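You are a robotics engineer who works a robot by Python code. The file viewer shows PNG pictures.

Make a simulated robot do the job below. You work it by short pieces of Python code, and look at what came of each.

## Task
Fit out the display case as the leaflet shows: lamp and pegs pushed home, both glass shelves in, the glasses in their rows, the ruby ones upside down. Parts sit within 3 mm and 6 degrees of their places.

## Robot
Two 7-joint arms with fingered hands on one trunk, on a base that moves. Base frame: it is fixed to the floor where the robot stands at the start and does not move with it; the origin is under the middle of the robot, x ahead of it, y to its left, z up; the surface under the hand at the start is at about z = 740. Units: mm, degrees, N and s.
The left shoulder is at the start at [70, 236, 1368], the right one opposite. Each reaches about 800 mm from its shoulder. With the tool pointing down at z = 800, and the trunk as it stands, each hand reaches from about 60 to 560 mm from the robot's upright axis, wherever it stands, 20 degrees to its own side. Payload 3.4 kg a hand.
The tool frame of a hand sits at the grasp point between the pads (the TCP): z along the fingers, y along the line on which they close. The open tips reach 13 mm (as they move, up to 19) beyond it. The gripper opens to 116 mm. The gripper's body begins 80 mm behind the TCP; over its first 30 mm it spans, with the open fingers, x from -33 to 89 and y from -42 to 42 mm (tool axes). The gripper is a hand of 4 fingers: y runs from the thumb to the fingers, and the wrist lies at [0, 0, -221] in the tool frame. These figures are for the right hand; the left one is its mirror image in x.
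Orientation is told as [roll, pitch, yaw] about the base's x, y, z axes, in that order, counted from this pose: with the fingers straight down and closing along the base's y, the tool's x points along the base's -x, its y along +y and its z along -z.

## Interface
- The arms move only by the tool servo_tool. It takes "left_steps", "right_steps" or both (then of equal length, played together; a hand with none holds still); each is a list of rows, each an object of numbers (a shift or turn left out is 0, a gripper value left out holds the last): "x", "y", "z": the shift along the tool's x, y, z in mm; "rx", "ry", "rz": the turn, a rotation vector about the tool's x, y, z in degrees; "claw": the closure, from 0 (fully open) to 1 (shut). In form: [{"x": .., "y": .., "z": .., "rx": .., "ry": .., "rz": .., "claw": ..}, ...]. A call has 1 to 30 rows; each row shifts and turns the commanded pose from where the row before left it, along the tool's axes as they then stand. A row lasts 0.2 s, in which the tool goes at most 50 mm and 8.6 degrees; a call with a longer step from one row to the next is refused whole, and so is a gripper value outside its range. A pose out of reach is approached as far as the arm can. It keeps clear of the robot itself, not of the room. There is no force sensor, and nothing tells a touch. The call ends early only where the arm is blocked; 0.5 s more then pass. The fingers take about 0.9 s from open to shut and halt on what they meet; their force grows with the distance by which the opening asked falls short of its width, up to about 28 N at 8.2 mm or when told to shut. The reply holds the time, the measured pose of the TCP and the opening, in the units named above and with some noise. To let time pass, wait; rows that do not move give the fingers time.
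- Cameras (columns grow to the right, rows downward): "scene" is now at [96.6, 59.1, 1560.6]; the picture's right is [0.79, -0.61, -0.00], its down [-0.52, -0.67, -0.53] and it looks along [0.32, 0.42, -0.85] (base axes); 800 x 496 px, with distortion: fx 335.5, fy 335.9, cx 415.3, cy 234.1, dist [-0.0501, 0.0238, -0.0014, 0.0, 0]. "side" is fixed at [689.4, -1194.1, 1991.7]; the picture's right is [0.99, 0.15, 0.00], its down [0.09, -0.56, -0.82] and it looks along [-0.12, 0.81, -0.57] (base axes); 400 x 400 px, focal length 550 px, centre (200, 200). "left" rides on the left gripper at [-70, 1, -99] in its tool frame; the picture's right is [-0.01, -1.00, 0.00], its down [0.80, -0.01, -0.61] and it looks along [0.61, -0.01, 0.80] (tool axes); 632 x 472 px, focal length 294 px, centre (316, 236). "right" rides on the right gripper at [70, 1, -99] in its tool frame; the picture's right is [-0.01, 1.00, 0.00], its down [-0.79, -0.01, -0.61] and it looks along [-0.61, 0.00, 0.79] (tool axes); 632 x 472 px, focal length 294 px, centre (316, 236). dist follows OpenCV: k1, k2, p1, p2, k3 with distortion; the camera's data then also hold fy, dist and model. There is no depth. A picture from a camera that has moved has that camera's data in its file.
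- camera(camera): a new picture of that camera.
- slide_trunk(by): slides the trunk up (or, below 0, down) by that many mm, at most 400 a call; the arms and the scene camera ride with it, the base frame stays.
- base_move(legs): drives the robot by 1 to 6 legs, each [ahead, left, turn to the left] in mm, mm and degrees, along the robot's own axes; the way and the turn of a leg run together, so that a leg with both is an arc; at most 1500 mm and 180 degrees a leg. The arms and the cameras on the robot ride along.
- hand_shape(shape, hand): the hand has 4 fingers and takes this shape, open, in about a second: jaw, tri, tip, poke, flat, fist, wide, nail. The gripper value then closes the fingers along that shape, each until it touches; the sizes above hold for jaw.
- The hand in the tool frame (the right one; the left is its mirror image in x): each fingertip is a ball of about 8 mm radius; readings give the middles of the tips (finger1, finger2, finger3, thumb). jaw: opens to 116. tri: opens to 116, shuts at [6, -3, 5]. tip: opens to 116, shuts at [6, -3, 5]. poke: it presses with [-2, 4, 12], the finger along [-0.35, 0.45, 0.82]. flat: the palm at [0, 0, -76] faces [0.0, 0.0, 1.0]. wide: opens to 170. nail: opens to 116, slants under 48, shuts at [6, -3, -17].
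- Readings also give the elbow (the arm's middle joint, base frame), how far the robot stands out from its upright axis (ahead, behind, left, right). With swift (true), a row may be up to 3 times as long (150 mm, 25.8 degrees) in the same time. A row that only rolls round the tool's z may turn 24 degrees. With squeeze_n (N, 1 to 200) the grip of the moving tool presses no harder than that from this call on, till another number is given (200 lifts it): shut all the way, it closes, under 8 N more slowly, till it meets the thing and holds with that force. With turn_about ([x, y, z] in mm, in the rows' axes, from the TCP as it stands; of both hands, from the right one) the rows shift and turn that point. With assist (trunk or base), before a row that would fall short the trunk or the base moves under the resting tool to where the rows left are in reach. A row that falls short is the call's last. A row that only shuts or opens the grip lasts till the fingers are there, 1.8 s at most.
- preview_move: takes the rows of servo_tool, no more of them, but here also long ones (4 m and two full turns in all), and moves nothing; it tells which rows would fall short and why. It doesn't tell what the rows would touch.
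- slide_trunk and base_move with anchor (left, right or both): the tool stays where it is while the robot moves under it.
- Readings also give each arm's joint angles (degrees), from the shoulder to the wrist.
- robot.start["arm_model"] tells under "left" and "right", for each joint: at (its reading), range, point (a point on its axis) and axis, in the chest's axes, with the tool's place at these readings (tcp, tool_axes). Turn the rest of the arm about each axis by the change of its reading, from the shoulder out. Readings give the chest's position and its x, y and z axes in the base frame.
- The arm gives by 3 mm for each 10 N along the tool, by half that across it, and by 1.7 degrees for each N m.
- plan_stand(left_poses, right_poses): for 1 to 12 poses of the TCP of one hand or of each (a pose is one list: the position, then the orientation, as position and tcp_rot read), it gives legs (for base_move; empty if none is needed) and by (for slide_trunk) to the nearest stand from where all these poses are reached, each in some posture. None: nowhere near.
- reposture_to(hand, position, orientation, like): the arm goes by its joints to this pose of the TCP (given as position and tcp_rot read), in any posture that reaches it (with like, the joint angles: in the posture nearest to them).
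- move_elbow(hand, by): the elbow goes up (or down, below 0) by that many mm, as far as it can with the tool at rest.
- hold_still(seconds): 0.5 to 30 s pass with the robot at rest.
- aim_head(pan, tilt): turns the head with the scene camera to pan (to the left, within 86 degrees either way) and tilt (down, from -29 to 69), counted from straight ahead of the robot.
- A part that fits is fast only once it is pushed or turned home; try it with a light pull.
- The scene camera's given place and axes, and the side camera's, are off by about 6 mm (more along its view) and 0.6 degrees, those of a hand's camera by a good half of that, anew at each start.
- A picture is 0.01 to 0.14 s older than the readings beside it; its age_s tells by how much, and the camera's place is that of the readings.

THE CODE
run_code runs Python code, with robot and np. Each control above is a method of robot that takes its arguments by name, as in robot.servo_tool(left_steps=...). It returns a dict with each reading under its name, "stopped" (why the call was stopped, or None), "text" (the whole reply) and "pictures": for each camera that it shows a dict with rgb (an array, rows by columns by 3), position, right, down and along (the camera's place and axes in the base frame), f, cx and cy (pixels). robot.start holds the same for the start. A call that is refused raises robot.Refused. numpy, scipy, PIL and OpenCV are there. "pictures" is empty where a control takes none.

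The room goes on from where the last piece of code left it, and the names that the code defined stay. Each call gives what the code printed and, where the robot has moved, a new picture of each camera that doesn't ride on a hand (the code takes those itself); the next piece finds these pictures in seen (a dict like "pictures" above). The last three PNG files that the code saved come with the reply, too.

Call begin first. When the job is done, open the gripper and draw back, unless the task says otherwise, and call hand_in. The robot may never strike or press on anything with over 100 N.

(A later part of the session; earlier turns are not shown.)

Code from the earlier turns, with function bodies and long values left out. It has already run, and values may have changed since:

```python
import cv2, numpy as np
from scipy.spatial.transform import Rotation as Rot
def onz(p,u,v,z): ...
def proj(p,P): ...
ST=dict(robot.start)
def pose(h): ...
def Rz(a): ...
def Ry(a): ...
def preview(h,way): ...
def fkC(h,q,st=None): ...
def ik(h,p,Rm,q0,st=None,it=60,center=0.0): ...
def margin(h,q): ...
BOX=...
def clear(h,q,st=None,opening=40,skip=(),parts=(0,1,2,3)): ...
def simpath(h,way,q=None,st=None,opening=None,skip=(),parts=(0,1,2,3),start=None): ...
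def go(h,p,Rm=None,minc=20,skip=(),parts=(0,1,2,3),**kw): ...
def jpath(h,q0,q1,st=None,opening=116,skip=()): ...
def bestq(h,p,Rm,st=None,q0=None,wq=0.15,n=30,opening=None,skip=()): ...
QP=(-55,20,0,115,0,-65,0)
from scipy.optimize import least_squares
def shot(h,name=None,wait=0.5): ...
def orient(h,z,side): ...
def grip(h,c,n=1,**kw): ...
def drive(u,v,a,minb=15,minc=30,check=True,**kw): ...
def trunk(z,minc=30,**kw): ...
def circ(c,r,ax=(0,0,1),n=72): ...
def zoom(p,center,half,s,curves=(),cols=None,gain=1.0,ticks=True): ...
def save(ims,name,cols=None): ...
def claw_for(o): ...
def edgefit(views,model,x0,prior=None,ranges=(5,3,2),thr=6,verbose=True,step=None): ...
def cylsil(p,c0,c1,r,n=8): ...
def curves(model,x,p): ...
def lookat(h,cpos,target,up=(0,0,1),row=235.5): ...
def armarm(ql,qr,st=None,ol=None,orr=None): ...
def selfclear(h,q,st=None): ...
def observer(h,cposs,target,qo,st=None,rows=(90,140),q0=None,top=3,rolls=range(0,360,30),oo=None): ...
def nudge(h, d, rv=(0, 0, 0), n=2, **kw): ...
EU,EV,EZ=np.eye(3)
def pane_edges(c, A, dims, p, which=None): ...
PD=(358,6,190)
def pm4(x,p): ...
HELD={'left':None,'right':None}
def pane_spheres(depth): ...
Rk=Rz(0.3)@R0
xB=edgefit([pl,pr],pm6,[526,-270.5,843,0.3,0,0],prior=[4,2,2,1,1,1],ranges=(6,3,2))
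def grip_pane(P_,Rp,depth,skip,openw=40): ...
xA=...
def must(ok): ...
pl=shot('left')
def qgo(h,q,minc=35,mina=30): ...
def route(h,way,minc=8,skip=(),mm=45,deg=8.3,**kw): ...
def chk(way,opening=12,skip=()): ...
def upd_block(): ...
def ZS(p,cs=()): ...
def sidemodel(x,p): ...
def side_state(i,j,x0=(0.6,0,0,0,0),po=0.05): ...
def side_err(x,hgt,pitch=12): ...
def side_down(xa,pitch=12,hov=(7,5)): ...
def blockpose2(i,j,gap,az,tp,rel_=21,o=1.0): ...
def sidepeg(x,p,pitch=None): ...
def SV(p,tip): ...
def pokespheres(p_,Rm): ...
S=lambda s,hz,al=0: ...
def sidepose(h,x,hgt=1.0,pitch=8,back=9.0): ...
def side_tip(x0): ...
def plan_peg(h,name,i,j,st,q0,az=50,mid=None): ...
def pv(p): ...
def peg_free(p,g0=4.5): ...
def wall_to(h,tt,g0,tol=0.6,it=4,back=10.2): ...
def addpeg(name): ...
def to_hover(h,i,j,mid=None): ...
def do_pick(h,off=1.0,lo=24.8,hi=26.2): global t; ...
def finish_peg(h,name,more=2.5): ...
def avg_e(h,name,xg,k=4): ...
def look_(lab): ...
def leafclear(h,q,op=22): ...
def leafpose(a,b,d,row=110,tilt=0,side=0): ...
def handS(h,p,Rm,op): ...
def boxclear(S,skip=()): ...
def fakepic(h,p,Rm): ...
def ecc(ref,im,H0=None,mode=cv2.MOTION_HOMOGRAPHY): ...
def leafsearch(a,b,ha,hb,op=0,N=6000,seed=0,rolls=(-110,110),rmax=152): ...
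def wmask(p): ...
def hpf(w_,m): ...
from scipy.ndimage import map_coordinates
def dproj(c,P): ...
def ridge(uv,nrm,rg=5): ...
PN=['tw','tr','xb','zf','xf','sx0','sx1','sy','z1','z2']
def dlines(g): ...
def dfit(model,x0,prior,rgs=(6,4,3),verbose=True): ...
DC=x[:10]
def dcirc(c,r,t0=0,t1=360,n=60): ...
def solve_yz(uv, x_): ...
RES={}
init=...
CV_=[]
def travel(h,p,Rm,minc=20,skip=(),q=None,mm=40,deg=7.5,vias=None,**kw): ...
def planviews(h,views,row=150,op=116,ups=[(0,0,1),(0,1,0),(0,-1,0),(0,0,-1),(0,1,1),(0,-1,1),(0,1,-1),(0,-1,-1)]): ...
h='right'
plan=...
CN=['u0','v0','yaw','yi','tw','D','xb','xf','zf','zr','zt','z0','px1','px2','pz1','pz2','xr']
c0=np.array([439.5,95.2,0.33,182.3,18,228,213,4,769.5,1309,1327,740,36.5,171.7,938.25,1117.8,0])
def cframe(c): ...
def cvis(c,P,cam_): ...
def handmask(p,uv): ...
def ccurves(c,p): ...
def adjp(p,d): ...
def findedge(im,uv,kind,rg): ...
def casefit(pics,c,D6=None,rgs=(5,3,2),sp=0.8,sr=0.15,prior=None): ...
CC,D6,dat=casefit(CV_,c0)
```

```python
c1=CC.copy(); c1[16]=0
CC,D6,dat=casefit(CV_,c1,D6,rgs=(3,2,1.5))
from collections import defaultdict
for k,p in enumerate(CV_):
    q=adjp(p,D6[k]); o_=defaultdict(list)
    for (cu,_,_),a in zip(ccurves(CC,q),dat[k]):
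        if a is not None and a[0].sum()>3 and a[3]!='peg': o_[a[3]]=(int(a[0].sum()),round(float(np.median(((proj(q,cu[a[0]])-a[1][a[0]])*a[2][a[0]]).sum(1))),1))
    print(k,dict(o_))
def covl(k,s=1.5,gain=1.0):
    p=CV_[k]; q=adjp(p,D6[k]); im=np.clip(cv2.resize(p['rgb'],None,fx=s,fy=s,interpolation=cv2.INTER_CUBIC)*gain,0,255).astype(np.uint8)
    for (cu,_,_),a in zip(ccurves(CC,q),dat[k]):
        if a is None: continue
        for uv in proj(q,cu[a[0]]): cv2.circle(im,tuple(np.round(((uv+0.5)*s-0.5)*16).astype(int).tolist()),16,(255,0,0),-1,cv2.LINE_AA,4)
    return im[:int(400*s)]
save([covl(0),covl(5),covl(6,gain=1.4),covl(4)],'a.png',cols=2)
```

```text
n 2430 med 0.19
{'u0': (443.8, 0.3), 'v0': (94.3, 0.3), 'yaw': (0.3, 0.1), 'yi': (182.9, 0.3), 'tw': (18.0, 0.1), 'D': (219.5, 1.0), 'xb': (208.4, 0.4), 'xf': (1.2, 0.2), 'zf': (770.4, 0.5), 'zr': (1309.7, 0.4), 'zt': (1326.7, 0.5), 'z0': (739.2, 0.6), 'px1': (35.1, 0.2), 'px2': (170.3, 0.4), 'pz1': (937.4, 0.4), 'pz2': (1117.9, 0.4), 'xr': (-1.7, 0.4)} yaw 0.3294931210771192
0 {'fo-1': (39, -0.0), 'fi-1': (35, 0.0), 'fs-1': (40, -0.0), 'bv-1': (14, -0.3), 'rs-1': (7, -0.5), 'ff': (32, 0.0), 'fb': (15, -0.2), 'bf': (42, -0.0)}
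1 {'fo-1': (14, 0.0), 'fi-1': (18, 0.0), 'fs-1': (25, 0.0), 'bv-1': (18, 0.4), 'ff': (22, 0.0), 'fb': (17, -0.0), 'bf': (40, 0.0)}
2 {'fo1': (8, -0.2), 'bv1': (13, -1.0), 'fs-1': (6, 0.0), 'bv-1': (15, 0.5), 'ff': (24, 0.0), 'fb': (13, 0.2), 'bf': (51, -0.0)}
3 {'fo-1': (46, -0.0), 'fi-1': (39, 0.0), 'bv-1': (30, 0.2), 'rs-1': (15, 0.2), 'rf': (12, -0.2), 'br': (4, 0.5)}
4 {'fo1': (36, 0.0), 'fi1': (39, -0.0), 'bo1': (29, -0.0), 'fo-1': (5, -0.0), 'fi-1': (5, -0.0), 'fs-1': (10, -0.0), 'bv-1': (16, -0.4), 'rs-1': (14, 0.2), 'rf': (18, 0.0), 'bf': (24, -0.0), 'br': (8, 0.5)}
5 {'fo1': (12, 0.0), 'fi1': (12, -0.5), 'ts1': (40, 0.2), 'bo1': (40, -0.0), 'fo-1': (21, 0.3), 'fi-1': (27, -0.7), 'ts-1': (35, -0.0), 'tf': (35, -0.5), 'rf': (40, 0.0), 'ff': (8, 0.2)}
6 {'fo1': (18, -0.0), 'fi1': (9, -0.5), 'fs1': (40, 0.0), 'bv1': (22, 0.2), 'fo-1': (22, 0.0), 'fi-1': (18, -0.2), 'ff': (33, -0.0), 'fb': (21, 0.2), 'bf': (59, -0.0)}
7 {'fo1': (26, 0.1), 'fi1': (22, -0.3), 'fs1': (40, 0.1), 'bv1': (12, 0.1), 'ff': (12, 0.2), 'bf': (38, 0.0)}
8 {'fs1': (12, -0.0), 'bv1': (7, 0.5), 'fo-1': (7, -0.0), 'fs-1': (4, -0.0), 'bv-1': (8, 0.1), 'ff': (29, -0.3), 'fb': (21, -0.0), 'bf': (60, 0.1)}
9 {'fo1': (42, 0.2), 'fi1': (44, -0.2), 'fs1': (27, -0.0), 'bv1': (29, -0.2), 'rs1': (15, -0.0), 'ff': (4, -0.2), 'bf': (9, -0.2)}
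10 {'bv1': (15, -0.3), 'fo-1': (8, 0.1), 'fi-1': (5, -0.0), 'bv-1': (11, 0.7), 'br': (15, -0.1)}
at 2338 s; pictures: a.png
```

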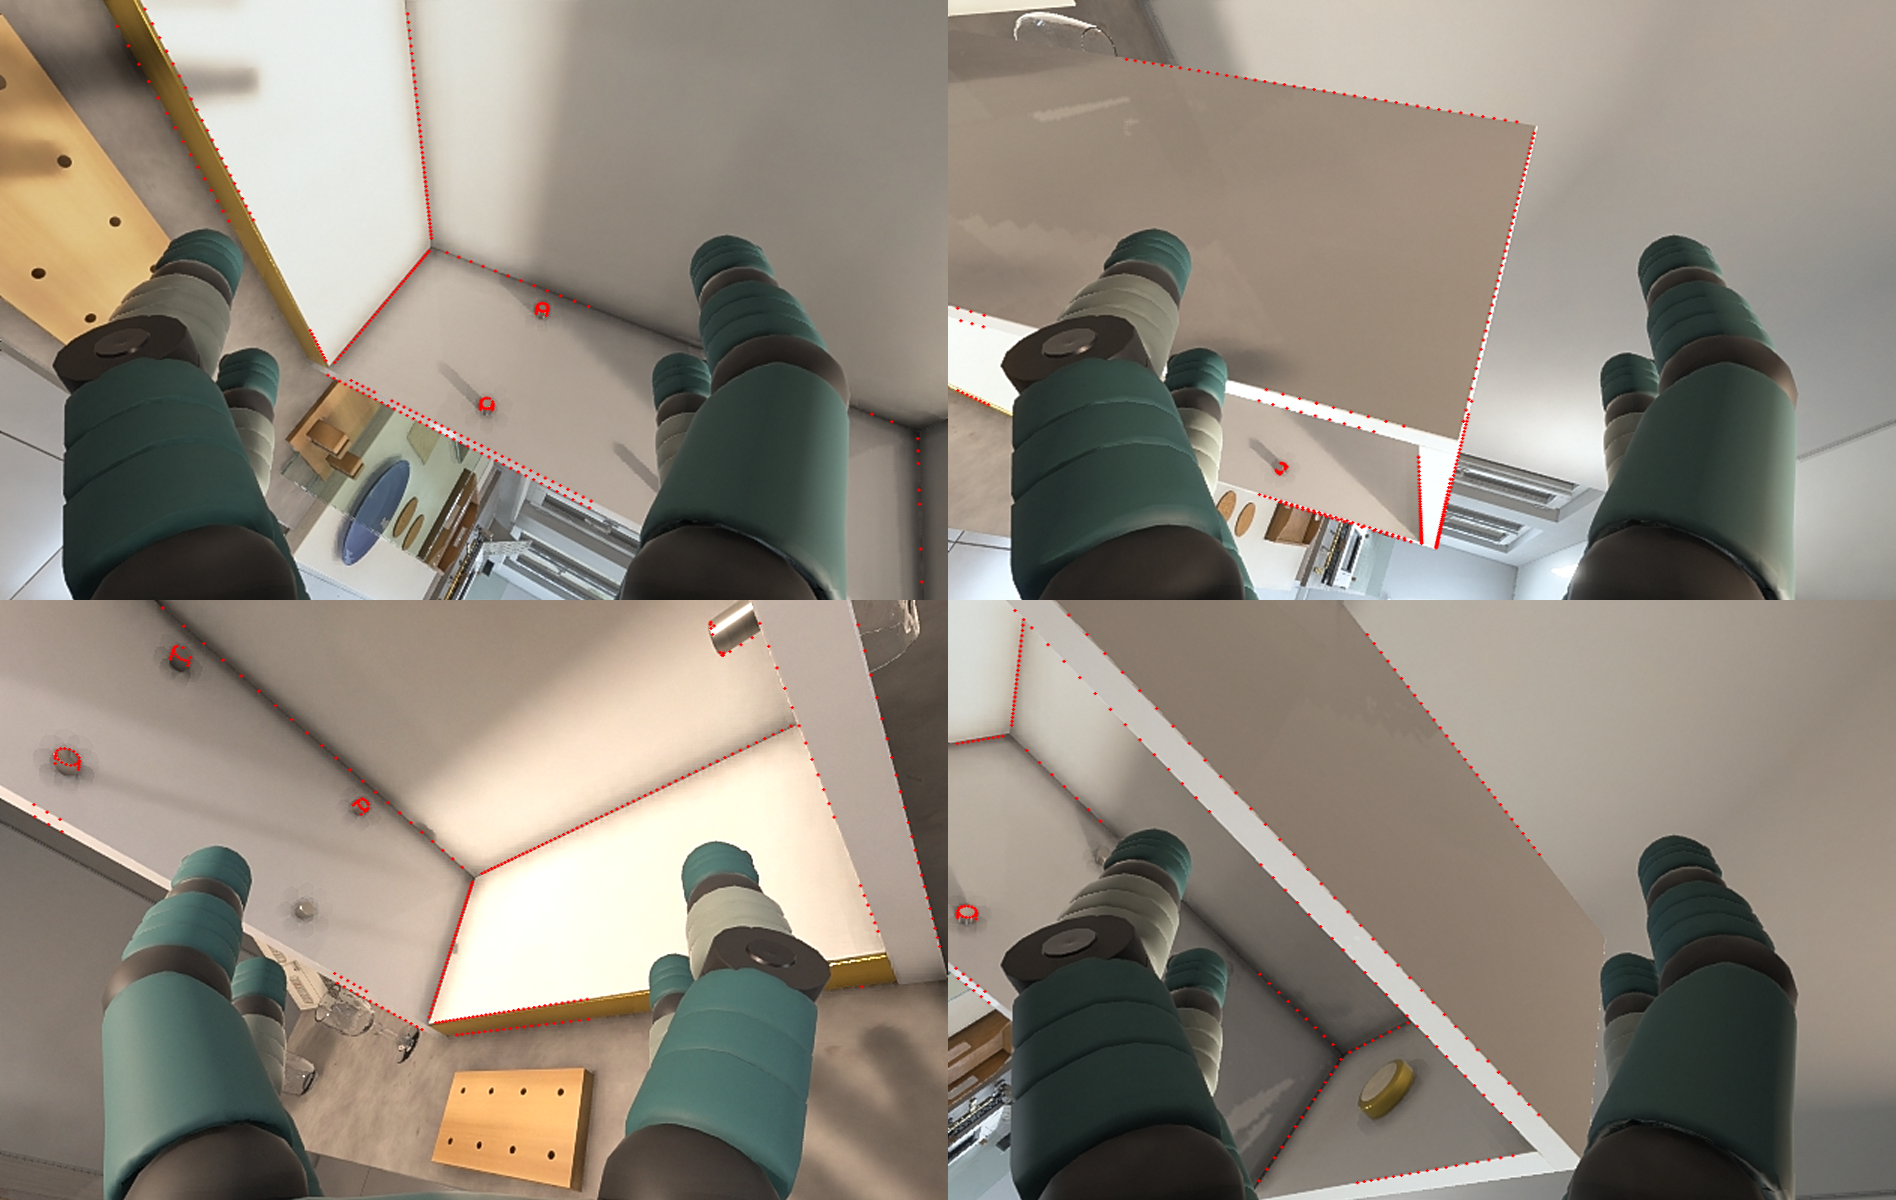

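```python
def dlines(g):
    tw,tr,xb,zf,xf,sx0,sx1,sy,z1,z2=g; yo=200.8; yi=yo-tw; D=220; Hc=587.3; L=[]
    def S(a,b,n=20,t0=0.08,t1=0.92): L.append(np.array(a,float)+np.linspace(t0,t1,n)[:,None]*(np.array(b,float)-a))
    for y in(yo,-yo): S((0,y,0),(0,y,Hc),15); S((0,y,Hc),(D,y,Hc),25)
    for y in(yi,-yi): S((0,y,40),(0,y,Hc-30),15); S((0,y,Hc),(D,y,Hc),25)
    S((0,yi,Hc),(0,-yi,Hc),40); S((0,yi,Hc-tr),(0,-yi,Hc-tr),40); S((D,yi,Hc),(D,-yi,Hc),40); S((D,-yo,0),(D,-yo,Hc),15); S((0,-yo,0),(D,-yo,0),25)
    S((xb,yi,zf),(xb,-100,zf),40); S((xb,yi,zf),(xb,yi,140),5); S((xb,yi,460),(xb,yi,505),4); S((xf,yi,zf),(xb,yi,zf),25); S((xf,yi,zf),(xf,-yi,zf),40)
    for z in(z1,z2): S((sx0,sy,z),(sx1,sy,z),20,0.15,0.85); S((sx1,sy,z),(sx1,-100,z),40); S((sx0,sy,z-3),(sx0,-sy,z-3),40)
    return L
d0=DC.copy(); d0[:2]*=228/220
for lab,pr in(('z free',[.3,.5,.7,.7,.7,9,9,.4,4,4]),('z from pegs',[.3,.5,.7,.7,.7,9,9,2,.3,.3])):
    x=dfit(lambda x:[dproj(x[:10],l) for l in dlines(x[10:])],np.r_[d0,18,17.5,208.4,30.7,1,16,202,179,210.6,390.4],np.r_[[1]*6,20,20,3,3,np.array(pr)/3]); DC2=x[:10]; print(lab,dict(zip(PN,x[10:].round(1).tolist())),'centre',(x[15]+x[16])/2)
    out=[]
    for kind in init:
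        uv=[dproj(DC,(92.5,*RES[kind,k][:2]))[0] for k in range(3)]
        so=least_squares(lambda a:np.concatenate([dproj(DC2,(a[0],s*a[1],a[2]))[0]-u_ for s,u_ in zip((1,0,-1),uv)]),[90,105,300]).x; print(' ',kind,'x, spacing, z',so)
print(PD)
```

```text
n 628 med 0.15 per line [-0.3, -0.3, -0.2, -0.9, 1.3, 0.0, 0.9, 0.1, 0.2, 0.1, 0.0, 0.5, -0.0, 0.1, 0.1, 1.1, -0.1, -0.1, -0.1, -0.0, 0.1, 0.1, 0.0, -0.1]
z free {'tw': 17.5, 'tr': 17.5, 'xb': 208.5, 'zf': 30.7, 'xf': 0.9, 'sx0': 16.4, 'sx1': 201.3, 'sy': 180.1, 'z1': 211.5, 'z2': 391.2} centre 108.8678339277732
  amber x, spacing, z [ 86.94 106.03 482.54]
  wine x, spacing, z [ 88.01 105.87 322.37]
  ruby x, spacing, z [ 88.98 105.83 128.65]
  foot x, spacing, z [ 90.95 105.92 211.3 ]
n 628 med 0.15 per line [-0.3, -0.2, -0.2, -0.9, 1.3, 0.0, 0.9, 0.1, 0.2, 0.1, 0.0, 0.5, -0.0, 0.1, 0.1, 1.1, -0.1, -0.1, -0.1, -0.0, 0.1, 0.1, 0.0, -0.1]
z from pegs {'tw': 17.5, 'tr': 17.5, 'xb': 208.4, 'zf': 30.6, 'xf': 0.9, 'sx0': 18.9, 'sx1': 203.8, 'sy': 181.1, 'z1': 210.6, 'z2': 390.4} centre 111.35747408348621
  amber x, spacing, z [ 86.94 106.04 482.52]
  wine x, spacing, z [ 87.99 105.88 322.34]
  ruby x, spacing, z [ 88.93 105.83 128.62]
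  foot x, spacing, z [ 90.91 105.92 211.26]
(358, 6, 190)
at 2338 s; pictures: none, as the robot has not moved
```

```python
GX,GS,SX=88.7,105.9,110.0
CO,CA=cframe(CC); CU,CV=CA[:,0].copy(),CA[:,1].copy()
def cpt(x,y,z): return CO+CA@np.array([x,y,z],float)
BOX.update(case_l=((441,277,735),(665,296,1328)),case_r=((442,-107,735),(665,-87.3,1328)),case_t=((441,-107,1309),(665,296,1328)),case_b=((650,-107,735),(665,296,1328)),case_f=((442,-107,735),(665,296,770.3)))
h='right'; DEP=75; PD=(358,6,188)
HELD['right']=pane_spheres(DEP)
def shelfR(side,up=0): return orient('right',CU*np.cos(np.radians(up))+EZ*np.sin(np.radians(up)),side*CV)
for k,xx in(('A',xA),('B',xB)):
  for st in[(-40,60,0,1300),(-40,0,0,1300),(-20,-40,0,1330)]:
    pp=np.array([xx[0],xx[1],937.5-DEP+5]); q,ok=ik(h,pp,Rk,np.array([20,20,0,90,0,-100,-90.]),st,center=0.2)
    ok2,c,q2,mm=simpath(h,[(pp+[0,0,70],Rk)],q=q,st=st,start=(pp,Rk),opening=6,skip=('paneA','paneB','rack','counter'))
    print(k,st,ok,np.round(q),round(margin(h,q)),ok2,c,np.round(q2),round(mm))
qL=q2
for side in(1,-1):
    st=(-420,330,0,1300); p0,Ra,_,_=fkC(h,qL,st); R1=Rz(-90*side)@Rk; p1=np.array([130,94,930.]); print(side,p0)
    q=qL; s=(p0,Ra)
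    for w in[(p1,R1),(np.array([170,94,980.]),shelfR(side,-45)),(np.array([170,94,1000.]),shelfR(side,10))]:
        ok,c,q,mm=simpath(h,[w],q=q,st=st,start=s,opening=6); s=w; print('  ',ok,c,np.round(q),round(mm))
    for z in(960,1140):
        st2=(-240,330,0,1300); w0=(np.array([310,94,z+10.]),shelfR(side,10)); q_,ok=ik(h,*w0,q,st2); ok2,c,q2,mm=simpath(h,[(cpt(90,0,z),shelfR(side,10))],q=q_,st=st2,start=w0,opening=6,parts=(0,1,2)); print('  ins',z,ok,np.round(q_),ok2,c,np.round(q2),round(mm))
HELD['right']=None
```

```text
A (-40, 60, 0, 1300) True [ 38.  12. -18.  57.  20. -92. -82.] 23 True (29.8, 'case_r', 3) [  40.   14.  -17.   68.   22. -104.  -80.] 11
A (-40, 0, 0, 1300) True [ 40.   7. -24.  56.  20. -92. -75.] 23 True (29.8, 'case_r', 3) [  41.    9.  -22.   67.   21. -104.  -73.] 11
A (-20, -40, 0, 1330) True [ 36.   4. -28.  56.  19. -88. -70.] 27 True (29.8, 'case_r', 3) [  37.    6.  -26.   69.   21. -101.  -68.] 14
B (-40, 60, 0, 1300) True [ 41.  17. -12.  49.  20. -89. -92.] 26 True (83.4, 'table', 3) [  42.   19.  -11.   61.   22. -101.  -90.] 14
B (-40, 0, 0, 1300) True [ 40.  13. -16.  53.  20. -91. -85.] 24 True (83.4, 'table', 3) [  41.   14.  -15.   65.   21. -103.  -83.] 12
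B (-20, -40, 0, 1330) True [ 35.  10. -19.  57.  19. -88. -80.] 27 True (83.4, 'table', 3) [  36.   12.  -18.   69.   20. -101.  -78.] 14
1 [128.18  99.69 907.5 ]
   True (33.5, 'block', 3) [  35.   -0.    0.   71.   -0. -107.   -0.] 8
   True (129.9, 'paneA', 3) [ 10.  -0.   0. 105.   0. -70.  -1.] 11
   True (114.0, 'paneA', 3) [-5.  1. -1. 89.  2. 17. -1.] 23
  ins 960 True [-12.   1.  -1.  89.   2.  23.  -1.] False (85.4, 'case_l', 2) [ -65.  -22. -146.    3. -163. -114.  -11.] 1
  ins 1140 True [-13.   0.   0. 124.   2. -12.  -1.] True (83.0, 'pegLFU', 2) [35.  0. -1. 62.  2.  3. -1.] 23
-1 [128.18  99.69 907.5 ]
   True (33.6, 'block', 3) [  42.   23.  -34.   71.   39.  -99. -159.] 13
   True (129.9, 'paneA', 3) [  20.   36.  -29.  105.   16.  -65. -144.] 15
   True (114.0, 'paneA', 3) [  -1.  -22.   22.   89.  -66.   29. -134.] 1
  ins 960 True [  -8.  -22.   22.   89.  -58.   33. -141.] False (101.1, 'case_r', 2) [-65. 146.  89.   3.  13. 114. -64.] 1
  ins 1140 True [ -10.   23.  -10.  124.  -52.  -22. -112.] True (81.6, 'pegRFU', 2) [  36.   -7.   12.   62.  -75.    8. -117.] 16
at 2338 s; pictures: none, as the robot has not moved
```

```python
must(drive(-380,313,0,minc=10)); must(trunk(1300)); must(qgo('left',QP))
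st=(-40,30,0,1300); pp=np.array([xB[0],xB[1],1020.]); q,ok=ik(h,pp,Rk,np.array([42,19,-11,61,22,-101,-90.]),st); print(ok,np.round(q),margin(h,q))
pp=np.array([xB[0]-30,xB[1],985.]); q,ok=ik(h,pp,Rk,np.array([42,19,-11,61,22,-101,-90.]),(-40,30,0,1350)); print(ok,np.round(q),margin(h,q))
grip(h,claw_for(40),squeeze_n=200); must(drive(-380,30,0,minc=20)); must(trunk(1350)); must(qgo(h,q)); must(drive(-40,30,0,minc=20))
must(go(h,pp,Rk,minc=15)); p=shot(h); xx=edgefit([p],pm4,[xB[0],xB[1],937.5,0.35],prior=[3,3,2,1])
save([zoom(p,(315,200),(300,200),2,curves(pm4,xx,p),gain=1.4)],'a.png')
```

```text
base [-385.29  310.48    0.3 ]
chest 1299.0
  q [  1.  28. -30. 110.  18. -60. -41.] f 0.65
  q [-56.  19.   0. 115.  -1. -65.  -0.] f 1
True [  47.   18.  -12.   70.   23. -114.  -85.] 1.0
True [  34.   18.  -11.   75.   22. -106.  -85.] 9.042611931448036
base [-379.3    35.76    0.7 ]
chest 1350.2
  q [ 29.  21. -11.  82.  21. -82. -57.] f 0.8
  q [  33.   19.  -12.   76.   24. -106.  -84.] f 1
base [-45.46  32.88   0.4 ]
right at [ 498.47 -269.45  987.2 ] err [-0.29 -0.85 -2.2 ] [ 0.  -0.2  0.1] open 39.2
edgefit [ 528.17 -269.5   937.38    0.33] n 85 med 0.24 inl 0.93
at 2362 s; pictures: scene, side, a.png
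```

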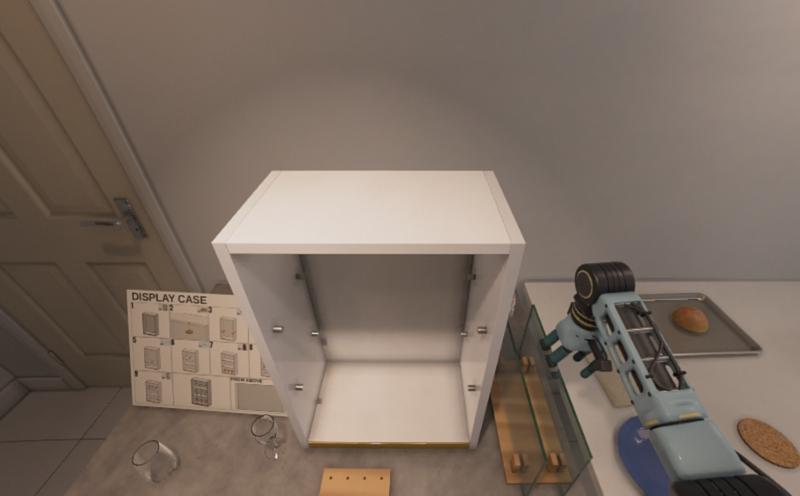

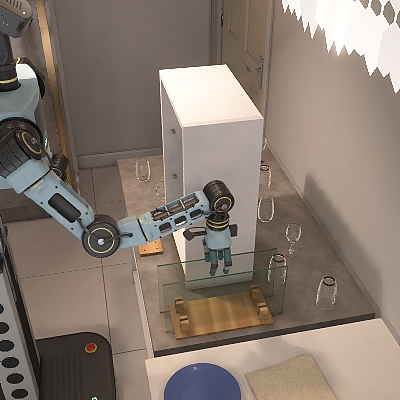

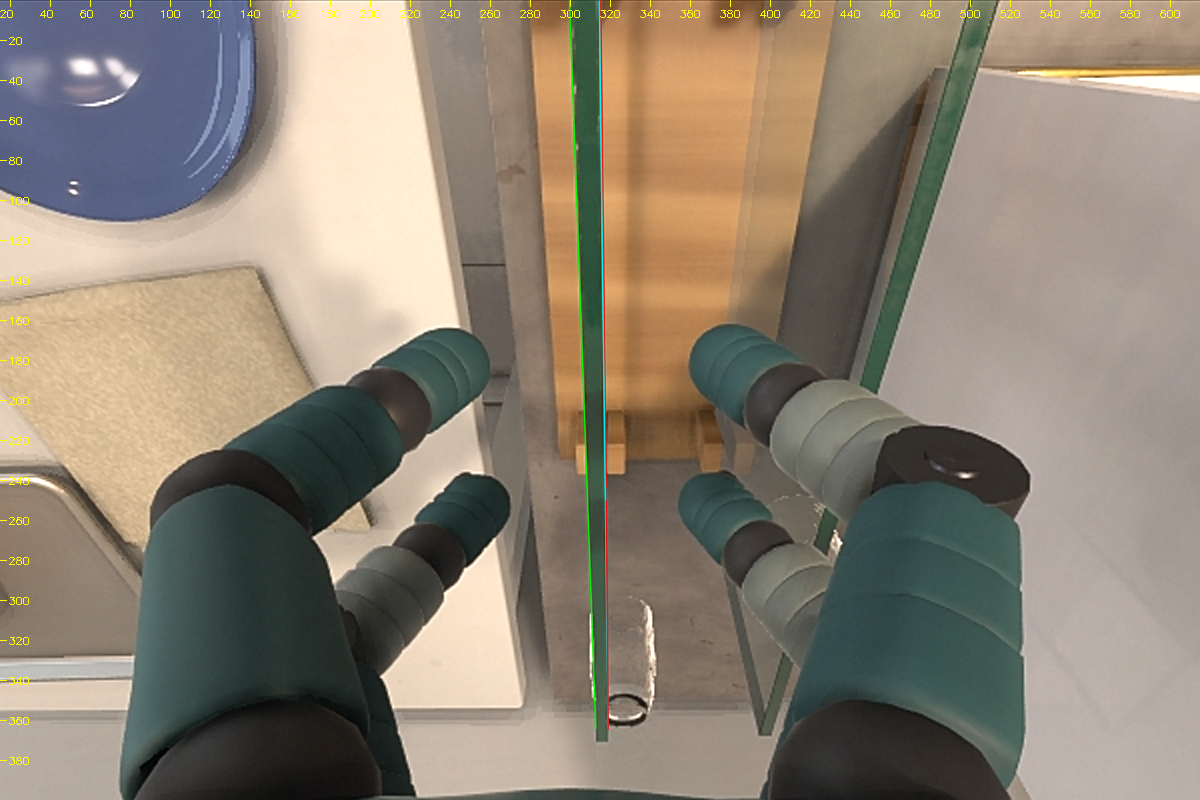

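```python
print(onz(p,316,370.5,937.4),onz(p,397.5,367.5,937.4))
PD=(358,6,190)
P_=np.array([onz(p,316,370.5,937.4)[0]-179,xx[1],xx[2],xx[3]]); print(P_)
pp=np.array([P_[0],P_[1],P_[2]-DEP+5]); print(preview(h,[(pp+[0,0,100],Rk),(pp,Rk)]).split('\n')[0]); chk([(pp+[0,0,100],Rk),(pp,Rk)],opening=40,skip=('paneB',))
```

```text
[ 708.53 -268.08  937.4 ] [ 703.33 -188.23  937.4 ]
[ 529.53 -269.5   937.38    0.33]
every row is in reach
True (42.1, 'paneA', 3) [ 42.  17. -14.  58.  22. -98. -87.] 17
True (11.4, 'paneA', 3) [ 46.  12. -16.  32.  20. -77. -92.] 21
every row is in reach
at 2362 s; pictures: scene, side
```

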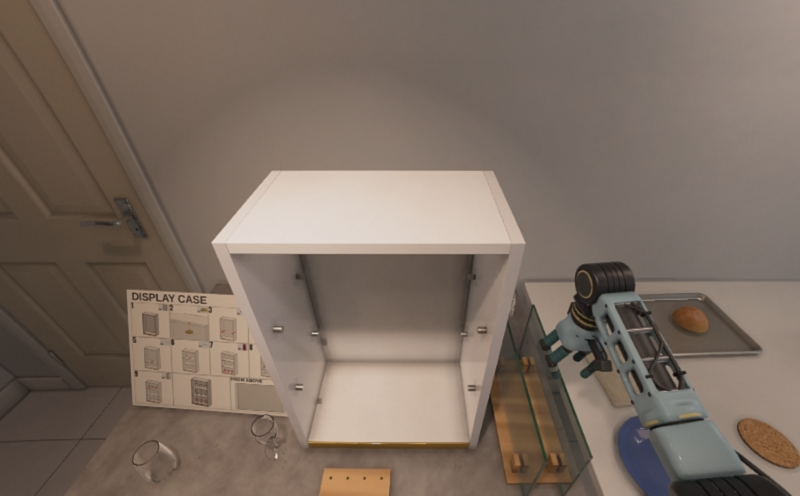

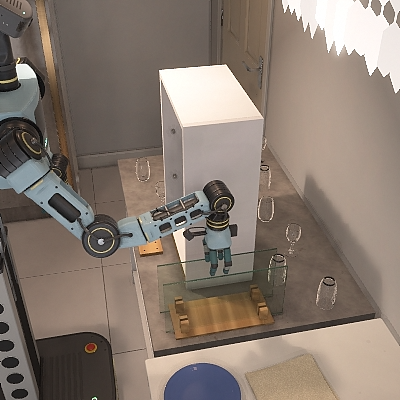

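```python
P_[0]=529.0
ok=grip_pane(P_,Rk,DEP,('paneB',),openw=28); print(ok); p=shot(h); save([p['rgb']],'a.png')
```

```text
right at [ 530.02 -271.22  966.7 ] err [-1.02  1.72  0.68] [ 0.1  0.3 -0.1] open 27.7
right at [ 527.72 -267.99  866.7 ] err [ 1.28 -1.51  0.68] [-0.   0.1 -0. ] open 27.7
[ 528.87 -270.45  935.86    0.18] [-2.05 -2.14 -0.62] [-2.19 -1.2  -0.62]
[ 529.01 -270.1   937.45    0.26] [0.17 0.65 0.58] [0.17 1.25 0.58]
10.5 [[18.8, 6.7, 1.8], [-19.4, 7.5, 1.7], [-18.9, -8.2, 3.3], [18.5, -7.7, 1.7]] [ 529.36 -271.83  867.1 ]
True
at 2373 s; pictures: scene, side, a.png
```

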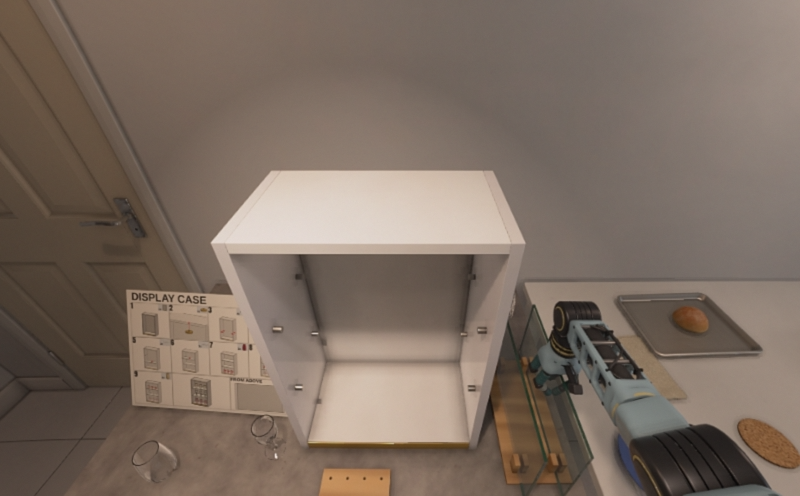

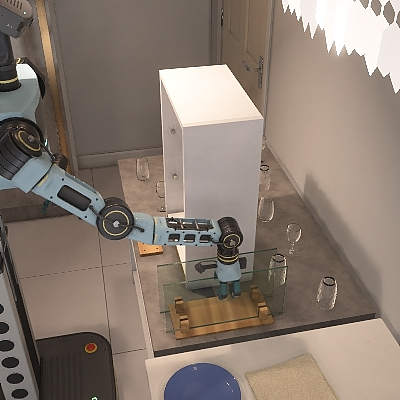

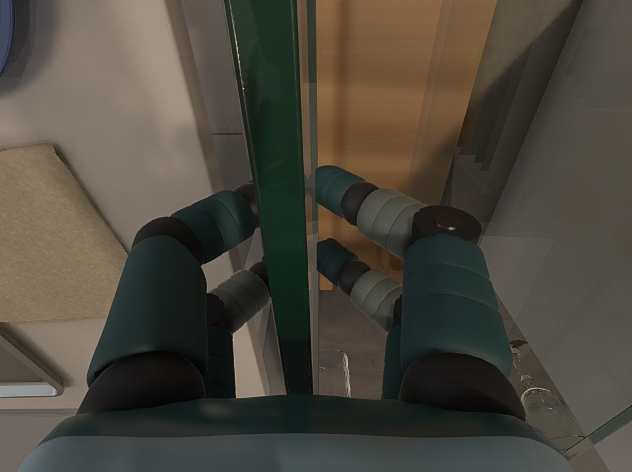

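```python
def ptool(p,x0=None):
    # pane pose in the tool frame from the holding hand's camera: top edge only
    def m(x,p):
        A=p['R']@np.array([[1,0,0],[0,1,0],[0,0,-1.]])*[1,-1,1]@Rz(x[2])@Ry(x[3]); c=p['tcp']+p['R']@np.array([0,x[0],x[1]])-95*A[:,2]; return pane_edges(c,A,PD,p,'facing')[:4]
    return edgefit([p],m,[-0.5,-70,0,0] if x0 is None else x0,prior=[3,5,2,2],ranges=(12,5,2),verbose=False)
xt=ptool(p); print(xt)
HELD[h]=pane_spheres(DEP); BOX.pop('paneB')
nudge(h,(0,0,12),n=6); p=shot(h); xt=ptool(p,xt); print(xt,pose(h)[0])
nudge(h,(0,0,60),n=8); p=shot(h); xt=ptool(p,xt); print(xt,pose(h)[0],ST['right_joint angles']); save([p['rgb']],'a.png')
```

```text
[ -1.21 -70.78   0.18   2.5 ]
[ -1.04 -70.49   0.29   2.33] [ 530.51 -270.77  880.4 ]
[ -0.94 -70.5    0.49   2.42] [ 529.01 -271.05  939.9 ] [40.4, 16.7, -14.9, 56.6, 22.2, -94.0, -87.4]
at 2378 s; pictures: scene, side, a.png
```

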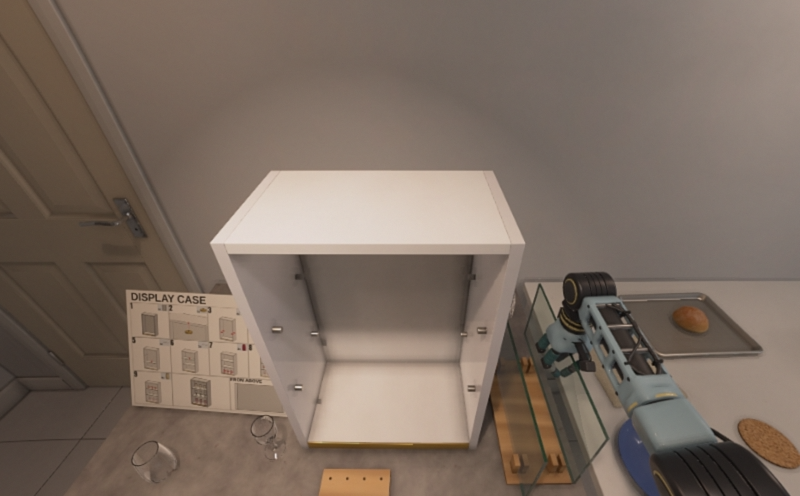

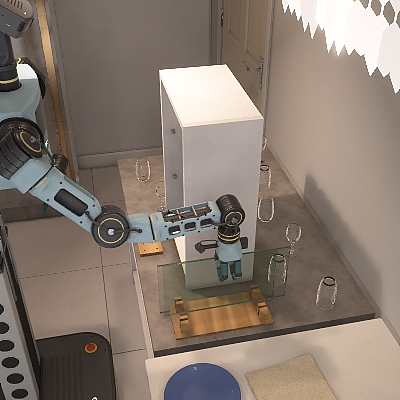

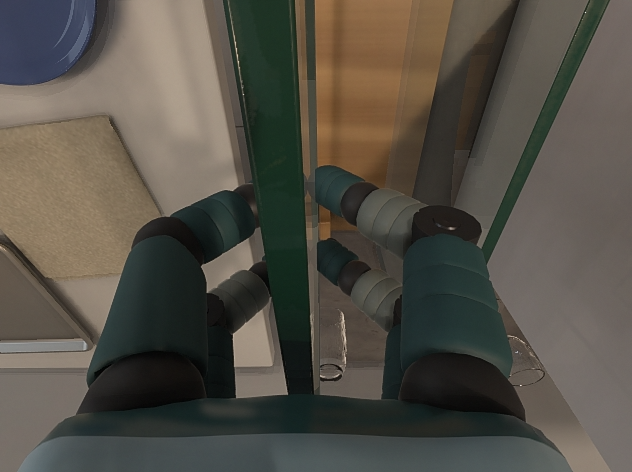

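```python
must(drive(-460,33,0,minc=15)); p=shot(h); xt=ptool(p,xt); print(xt)
for st2 in[(-200,220,0,1250),(-200,220,0,1200),(-170,200,0,1250),(-220,180,0,1200),(-200,220,0,1350)]:
    for z in(955,1135):
        w0=(cpt(-150,0,z+15.),shelfR(1,12)); q_,ok=ik(h,*w0,np.array([-10,10,-10,100,30,25,-30.]),st2,center=0.3); o_=[np.round(q_).tolist()]; s=w0; q2=q_; mm_=99
        for x_ in(-30,92):
            w=(cpt(x_,0,z),shelfR(1,12)); ok2,c,q2,mm=simpath(h,[w],q=q2,st=st2,start=s,opening=6,parts=(0,1,2)); s=w; o_.append(np.round(q2).tolist()); ok&=ok2; mm_=min(mm_,mm)
        print(st2,z,ok,o_,round(mm_))
```

```text
base [-463.57   35.4    -0.6 ]
[ -1.35 -69.52   0.45   0.12]
(-200, 220, 0, 1250) 955 True [[-19.0, 6.0, -24.0, 104.0, 51.0, 30.0, -55.0], [5.0, 3.0, -23.0, 78.0, 52.0, 30.0, -49.0], [40.0, -4.0, -32.0, 27.0, 48.0, 41.0, -27.0]] 19
(-200, 220, 0, 1250) 1135 True [[-24.0, -18.0, -19.0, 135.0, -25.0, -12.0, -1.0], [2.0, -20.0, -8.0, 109.0, -22.0, -11.0, 1.0], [29.0, -21.0, 5.0, 76.0, -23.0, -2.0, 2.0]] 2
(-200, 220, 0, 1200) 955 True [[-23.0, 0.0, -20.0, 114.0, 55.0, 20.0, -65.0], [2.0, -2.0, -17.0, 89.0, 57.0, 20.0, -60.0], [32.0, -1.0, -24.0, 51.0, 55.0, 28.0, -43.0]] 21
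(-200, 220, 0, 1200) 1135 True [[-9.0, 2.0, -27.0, 140.0, -46.0, -36.0, 32.0], [11.0, -2.0, -19.0, 114.0, -41.0, -30.0, 35.0], [32.0, -8.0, -11.0, 81.0, -47.0, -18.0, 41.0]] 8
(-170, 200, 0, 1250) 955 True [[-23.0, 7.0, -29.0, 106.0, 53.0, 35.0, -59.0], [0.0, 2.0, -26.0, 83.0, 55.0, 32.0, -54.0], [30.0, -2.0, -30.0, 45.0, 53.0, 37.0, -38.0]] 21
(-170, 200, 0, 1250) 1135 False [[-35.0, -22.0, -26.0, 138.0, -13.0, -6.0, -22.0], [-5.0, -22.0, -13.0, 114.0, -32.0, -10.0, 7.0], [22.0, -22.0, -0.0, 84.0, -47.0, -5.0, 24.0]] 1
(-220, 180, 0, 1200) 955 True [[-16.0, -1.0, -26.0, 108.0, 63.0, 25.0, -74.0], [9.0, -3.0, -24.0, 81.0, 64.0, 26.0, -65.0], [44.0, -7.0, -33.0, 30.0, 58.0, 37.0, -38.0]] 16
(-220, 180, 0, 1200) 1135 True [[-0.0, 1.0, -34.0, 132.0, -54.0, -42.0, 39.0], [17.0, -3.0, -25.0, 106.0, -51.0, -33.0, 46.0], [39.0, -11.0, -15.0, 70.0, -65.0, -19.0, 61.0]] 12
(-200, 220, 0, 1350) 955 False [[-10.0, 8.0, -31.0, 78.0, 44.0, 47.0, -39.0], [18.0, 0.0, -32.0, 42.0, 43.0, 51.0, -27.0], [169.0, 146.0, 115.0, 3.0, 150.0, -114.0, 152.0]] 1
(-200, 220, 0, 1350) 1135 True [[-25.0, -7.0, -18.0, 120.0, 53.0, 12.0, -68.0], [0.0, -9.0, -12.0, 95.0, 55.0, 12.0, -65.0], [30.0, -4.0, -17.0, 59.0, 55.0, 21.0, -51.0]] 13
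at 2382 s; pictures: scene, side
```

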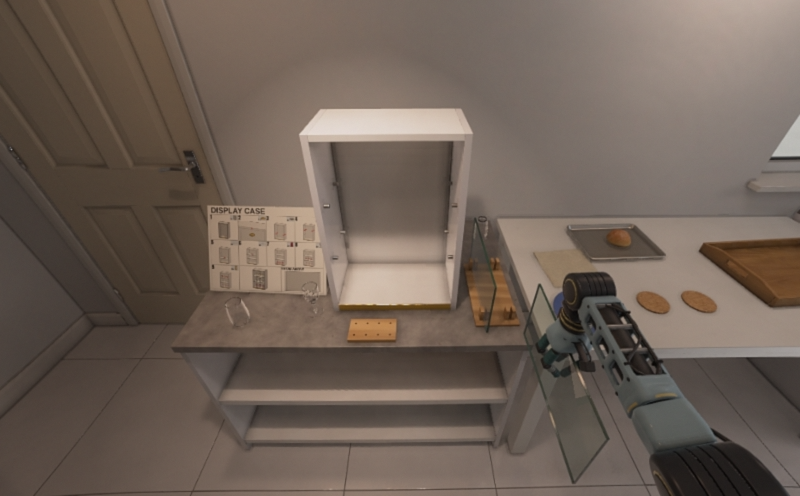

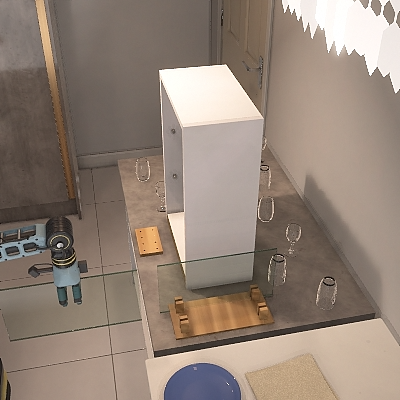

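```python
must(drive(-470,220,0,minc=10))
way=[(np.array([70,20,960.]),Rz(-90)@Rk),(np.array([50,60,1030.]),shelfR(1,-45)),(np.array([10,94,1090.]),shelfR(1,8))]
chk(way,opening=6)
must(route(h,way[:1],minc=30,mm=20,deg=5)); p=shot(h); xt=ptool(p,xt); print(xt)
must(route(h,way[1:2],minc=30,mm=15,deg=4)); p=shot(h); ims=[p['rgb']]; save(ims,'a.png')
```

```text
base [-474.4   218.41    0.  ]
True (83.2, 'counter', 3) [  33.   -3.   -3.   70.   -1. -104.    4.] 11
True (213.3, 'paneA', 3) [ -2.  -2. -13. 118. -11. -72.  11.] 13
False (211.9, 'paneA', 3) [-31. -22.  -8. 113. -31.  15.   7.] 1
every row is in reach
[ -1.31 -68.9    0.79  -0.01]
at 2393 s; pictures: scene, side, a.png
```

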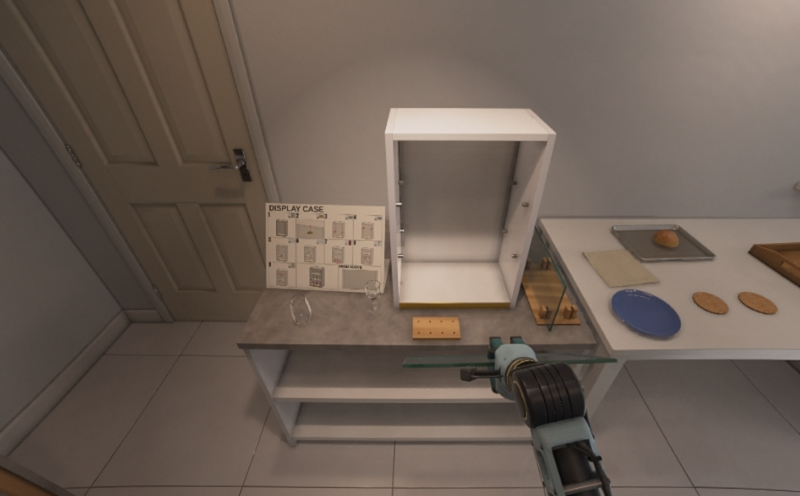

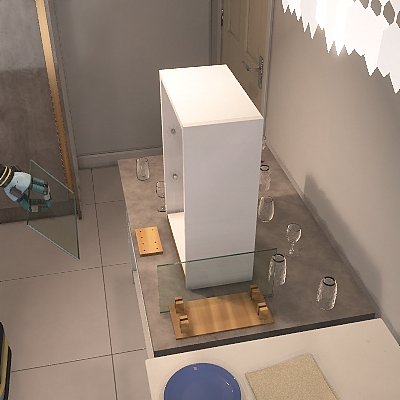

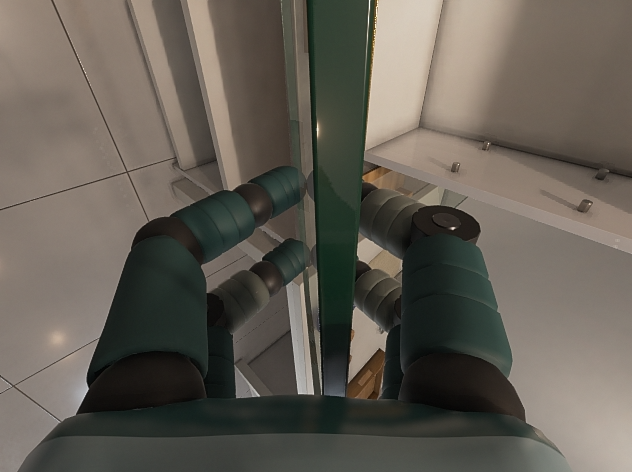

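```python
xt=ptool(p,np.array([5,-69,0,0.])); print(xt,ST['right_joint angles'])
way=[(np.array([70,-10,1050.]),shelfR(1,-30)),(np.array([40,-17,1080.]),shelfR(1,10)),(np.array([30,94,1085.]),shelfR(1,10))]
chk(way,opening=6)
must(route(h,way[:2],minc=30,mm=15,deg=4)); print(ST['right_joint angles']); p=shot(h); xt=ptool(p,np.array([9,-69,0,0.])); print(xt); save([p['rgb']],'a.png')
```

```text
[  6.78 -67.76   1.05  -0.16] [-2.6, -2.3, -13.3, 119.1, -11.9, -73.0, 10.9]
True (170.4, 'paneA', 3) [ -8.   6.  -4. 120.  -2. -52.   8.] 24
True (174.1, 'paneA', 3) [-22.  -2.   1. 109. -11.  13.  10.] 21
True (242.1, 'paneA', 3) [-25. -20.  -8. 107. -19.  16.  -2.] 3
every row is in reach
[-22.5, -1.4, 1.3, 109.6, -9.8, 13.3, 9.0]
[  9.61 -69.33   1.36   0.07]
at 2398 s; pictures: scene, side, a.png
```

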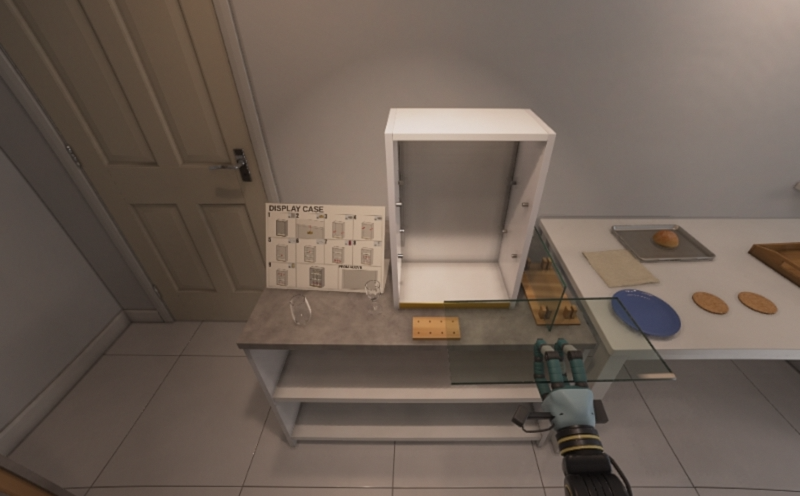

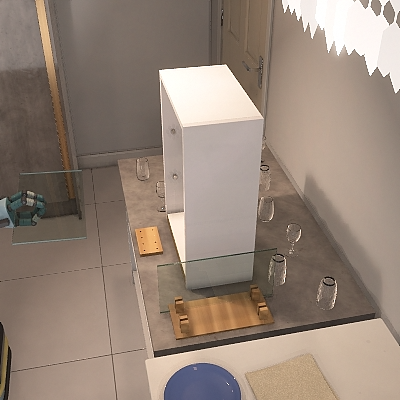

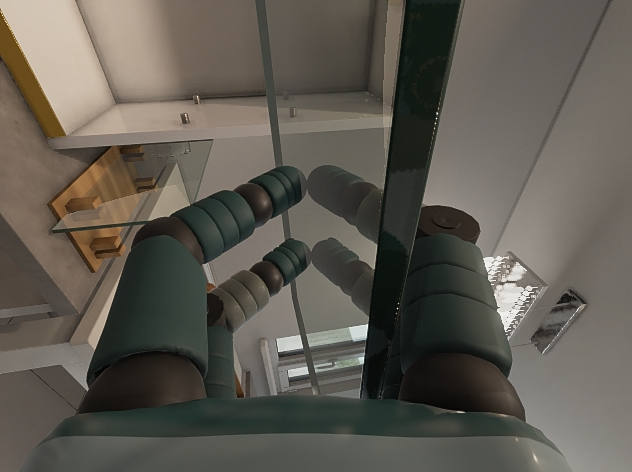

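```python
must(drive(-400,315,0,minc=20)); must(trunk(1275,minc=20)); print(pose(h)[0],ST['right_joint angles'])
stI=(-160,315,0,1275); q=np.array(ST['right_joint angles'],float); s=(cpt(-150,0,975.),shelfR(1,9)); q,ok=ik(h,*s,q,stI); QW=[q]; print(np.round(q))
for x_ in(-30,88):
    w=(cpt(x_,0,960),shelfR(1,9)); ok2,c,q,mm=simpath(h,[w],q=q,st=stI,start=s,opening=6,parts=(0,1,2)); s=w; QW.append(q); print(ok2,c,np.round(q),mm)
OB=observer('left',[(270,170,1180),(250,130,1200),(300,200,1200)],cpt(70,0,950),QW[0],st=stI,rows=(80,),rolls=(0,180,20,-20,160,200),top=6,oo=6)
for o in OB[:6]: print([round(armarm(o[3],q_,stI,None,6)) for q_ in QW])
```

```text
base [-394.53  314.32    0.2 ]
chest 1275.0
[ 118.7    78.74 1005.6 ] [-22.5, -1.2, 1.2, 109.6, -9.1, 13.3, 8.5]
[-33.  -5.   0. 111. -10.  21.   6.]
True (142.1, 'block', 2) [ -8.  -4.   2.  89. -10.  18.   6.] 18.477368279466226
True (84.0, 'pegLFL', 2) [ 19.  -4.   4.  57. -10.  23.   4.] 18.539776751585272
106 [ 344.35  199.86 1089.14] [ 33.  -3. -51. 107.   2. -82. 100.] ((np.float64(300.0), np.float64(200.0), np.float64(1200.0)), 20, 80, 20, (52.5, 'case_l', 3), 61, 61)
105 [ 344.35  199.86 1089.14] [ 31.  -5. -49. 107.   1. -82.  97.] ((np.float64(300.0), np.float64(200.0), np.float64(1200.0)), 20, 80, 18, (52.5, 'case_l', 3), 61, 54)
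105 [ 344.35  199.86 1089.14] [ 31.  -5. -49. 107.   1. -82.  97.] ((np.float64(300.0), np.float64(200.0), np.float64(1200.0)), 20, 80, 18, (52.5, 'case_l', 3), 61, 54)
103 [ 327.92  168.73 1088.2 ] [ 105.   -1. -111.  102.   44.  -65. -152.] ((np.float64(300.0), np.float64(200.0), np.float64(1200.0)), -20, 80, 20, (87.1, 'case_l', 3), 72, 141)
102 [ 382.45  151.71 1144.29] [ 89.  -5. -82.  77.  53. -78.  -6.] ((np.float64(270.0), np.float64(170.0), np.float64(1180.0)), 160, 80, 18, (62.1, 'case_l', 3), 112, 145)
100 [ 344.35  199.86 1089.14] [ 29.  -7. -47. 107.  -2. -82.  94.] ((np.float64(300.0), np.float64(200.0), np.float64(1200.0)), 20, 80, 16, (52.5, 'case_l', 3), 61, 46)
[61, 76, 76]
[61, 76, 76]
[61, 76, 76]
[72, 86, 89]
[112, 131, 155]
[61, 76, 76]
at 2401 s; pictures: scene, side
```

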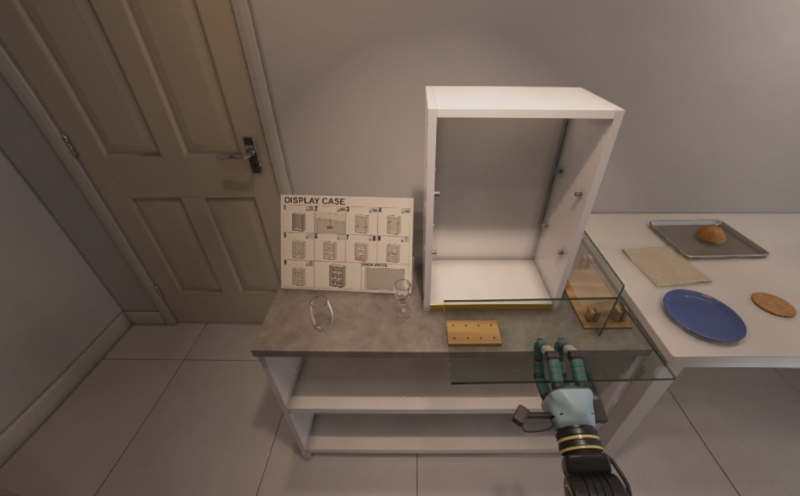

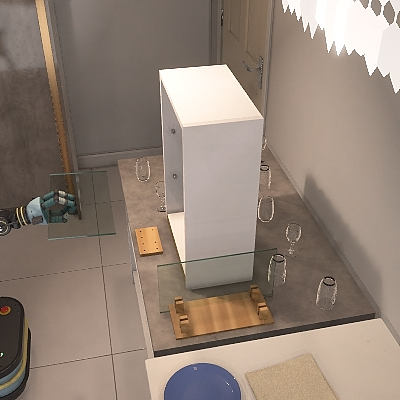

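```python
qo=OB[0][3]; qr=np.array(ST['right_joint angles'],float); ql=np.array(ST['left_joint angles'],float)
def aapath(qa,qb): return min(armarm(qa+(qb-qa)*t,qr) for t in np.linspace(0,1,25))
qm=np.array([25,30,-15,115,0,-82,70.]); print(aapath(ql,qo),aapath(ql,qm),aapath(qm,qo),fkC('left',qm)[0],fkC('left',qo)[0])
grip('left',0,squeeze_n=200); must(qgo('left',qm,mina=60)); must(qgo('left',qo,mina=40))
pl=shot('left'); pr=shot('right',wait=0); save([pl['rgb'],pr['rgb']],'a.png')
```

```text
-2.299484912095144 262.15408469365343 15.758114844211736 [ 211.47  632.62 1123.4 ] [ 110.22  200.95 1089.14]
  q [  9.  26. -11. 116.  -1. -79.  55.] f 0.8
  q [ 36.  49. -34. 116.  11. -80.  89.] f 1
NOT MOVED: joint path clearance (230.6, 'case_l', 3) 8.62170534343835 [ 33.  -3. -51. 107.   2. -82. 100.]
Traceback (most recent call last):
  File "code352", line 4, in <module>
    grip('left',0,squeeze_n=200); must(qgo('left',qm,mina=60)); must(qgo('left',qo,mina=40))
                                                                ~~~~^^^^^^^^^^^^^^^^^^^^^^^^
  File "code97", line 4, in must
    if not ok: raise Abort('step not done')
               ^^^^^^^^^^^^^^^^^^^^^^^^^^^^
Abort: step not done
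at 2406 s; pictures: scene, side
```

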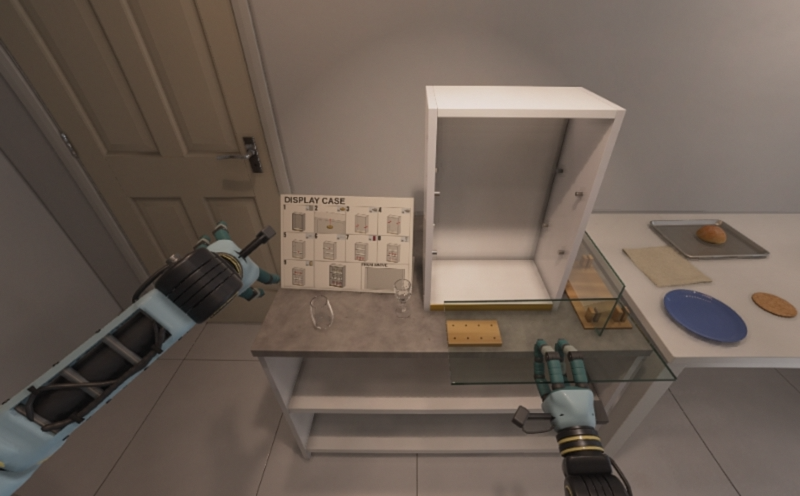

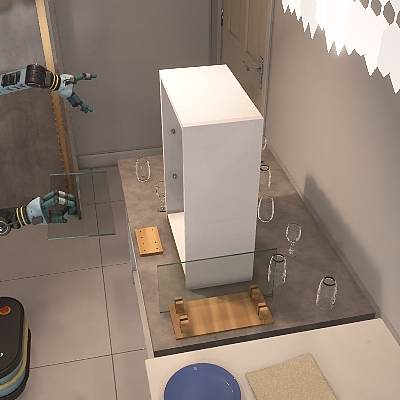

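```python
qo=OB[4][3]; ql=np.array(ST['left_joint angles'],float); print(aapath(ql,qo),jpath('left',ql,qo))
must(qgo('left',qo,mina=45))
pl=shot('left'); pr=shot('right',wait=0); save([pl['rgb'],pr['rgb']],'a.png')
```

```text
56.976359209232584 (160.1, 'case_l', 3)
  q [ 90.  -5. -82.  78.  54. -78.  -6.] f 1
at 2409 s; pictures: scene, side, a.png
```

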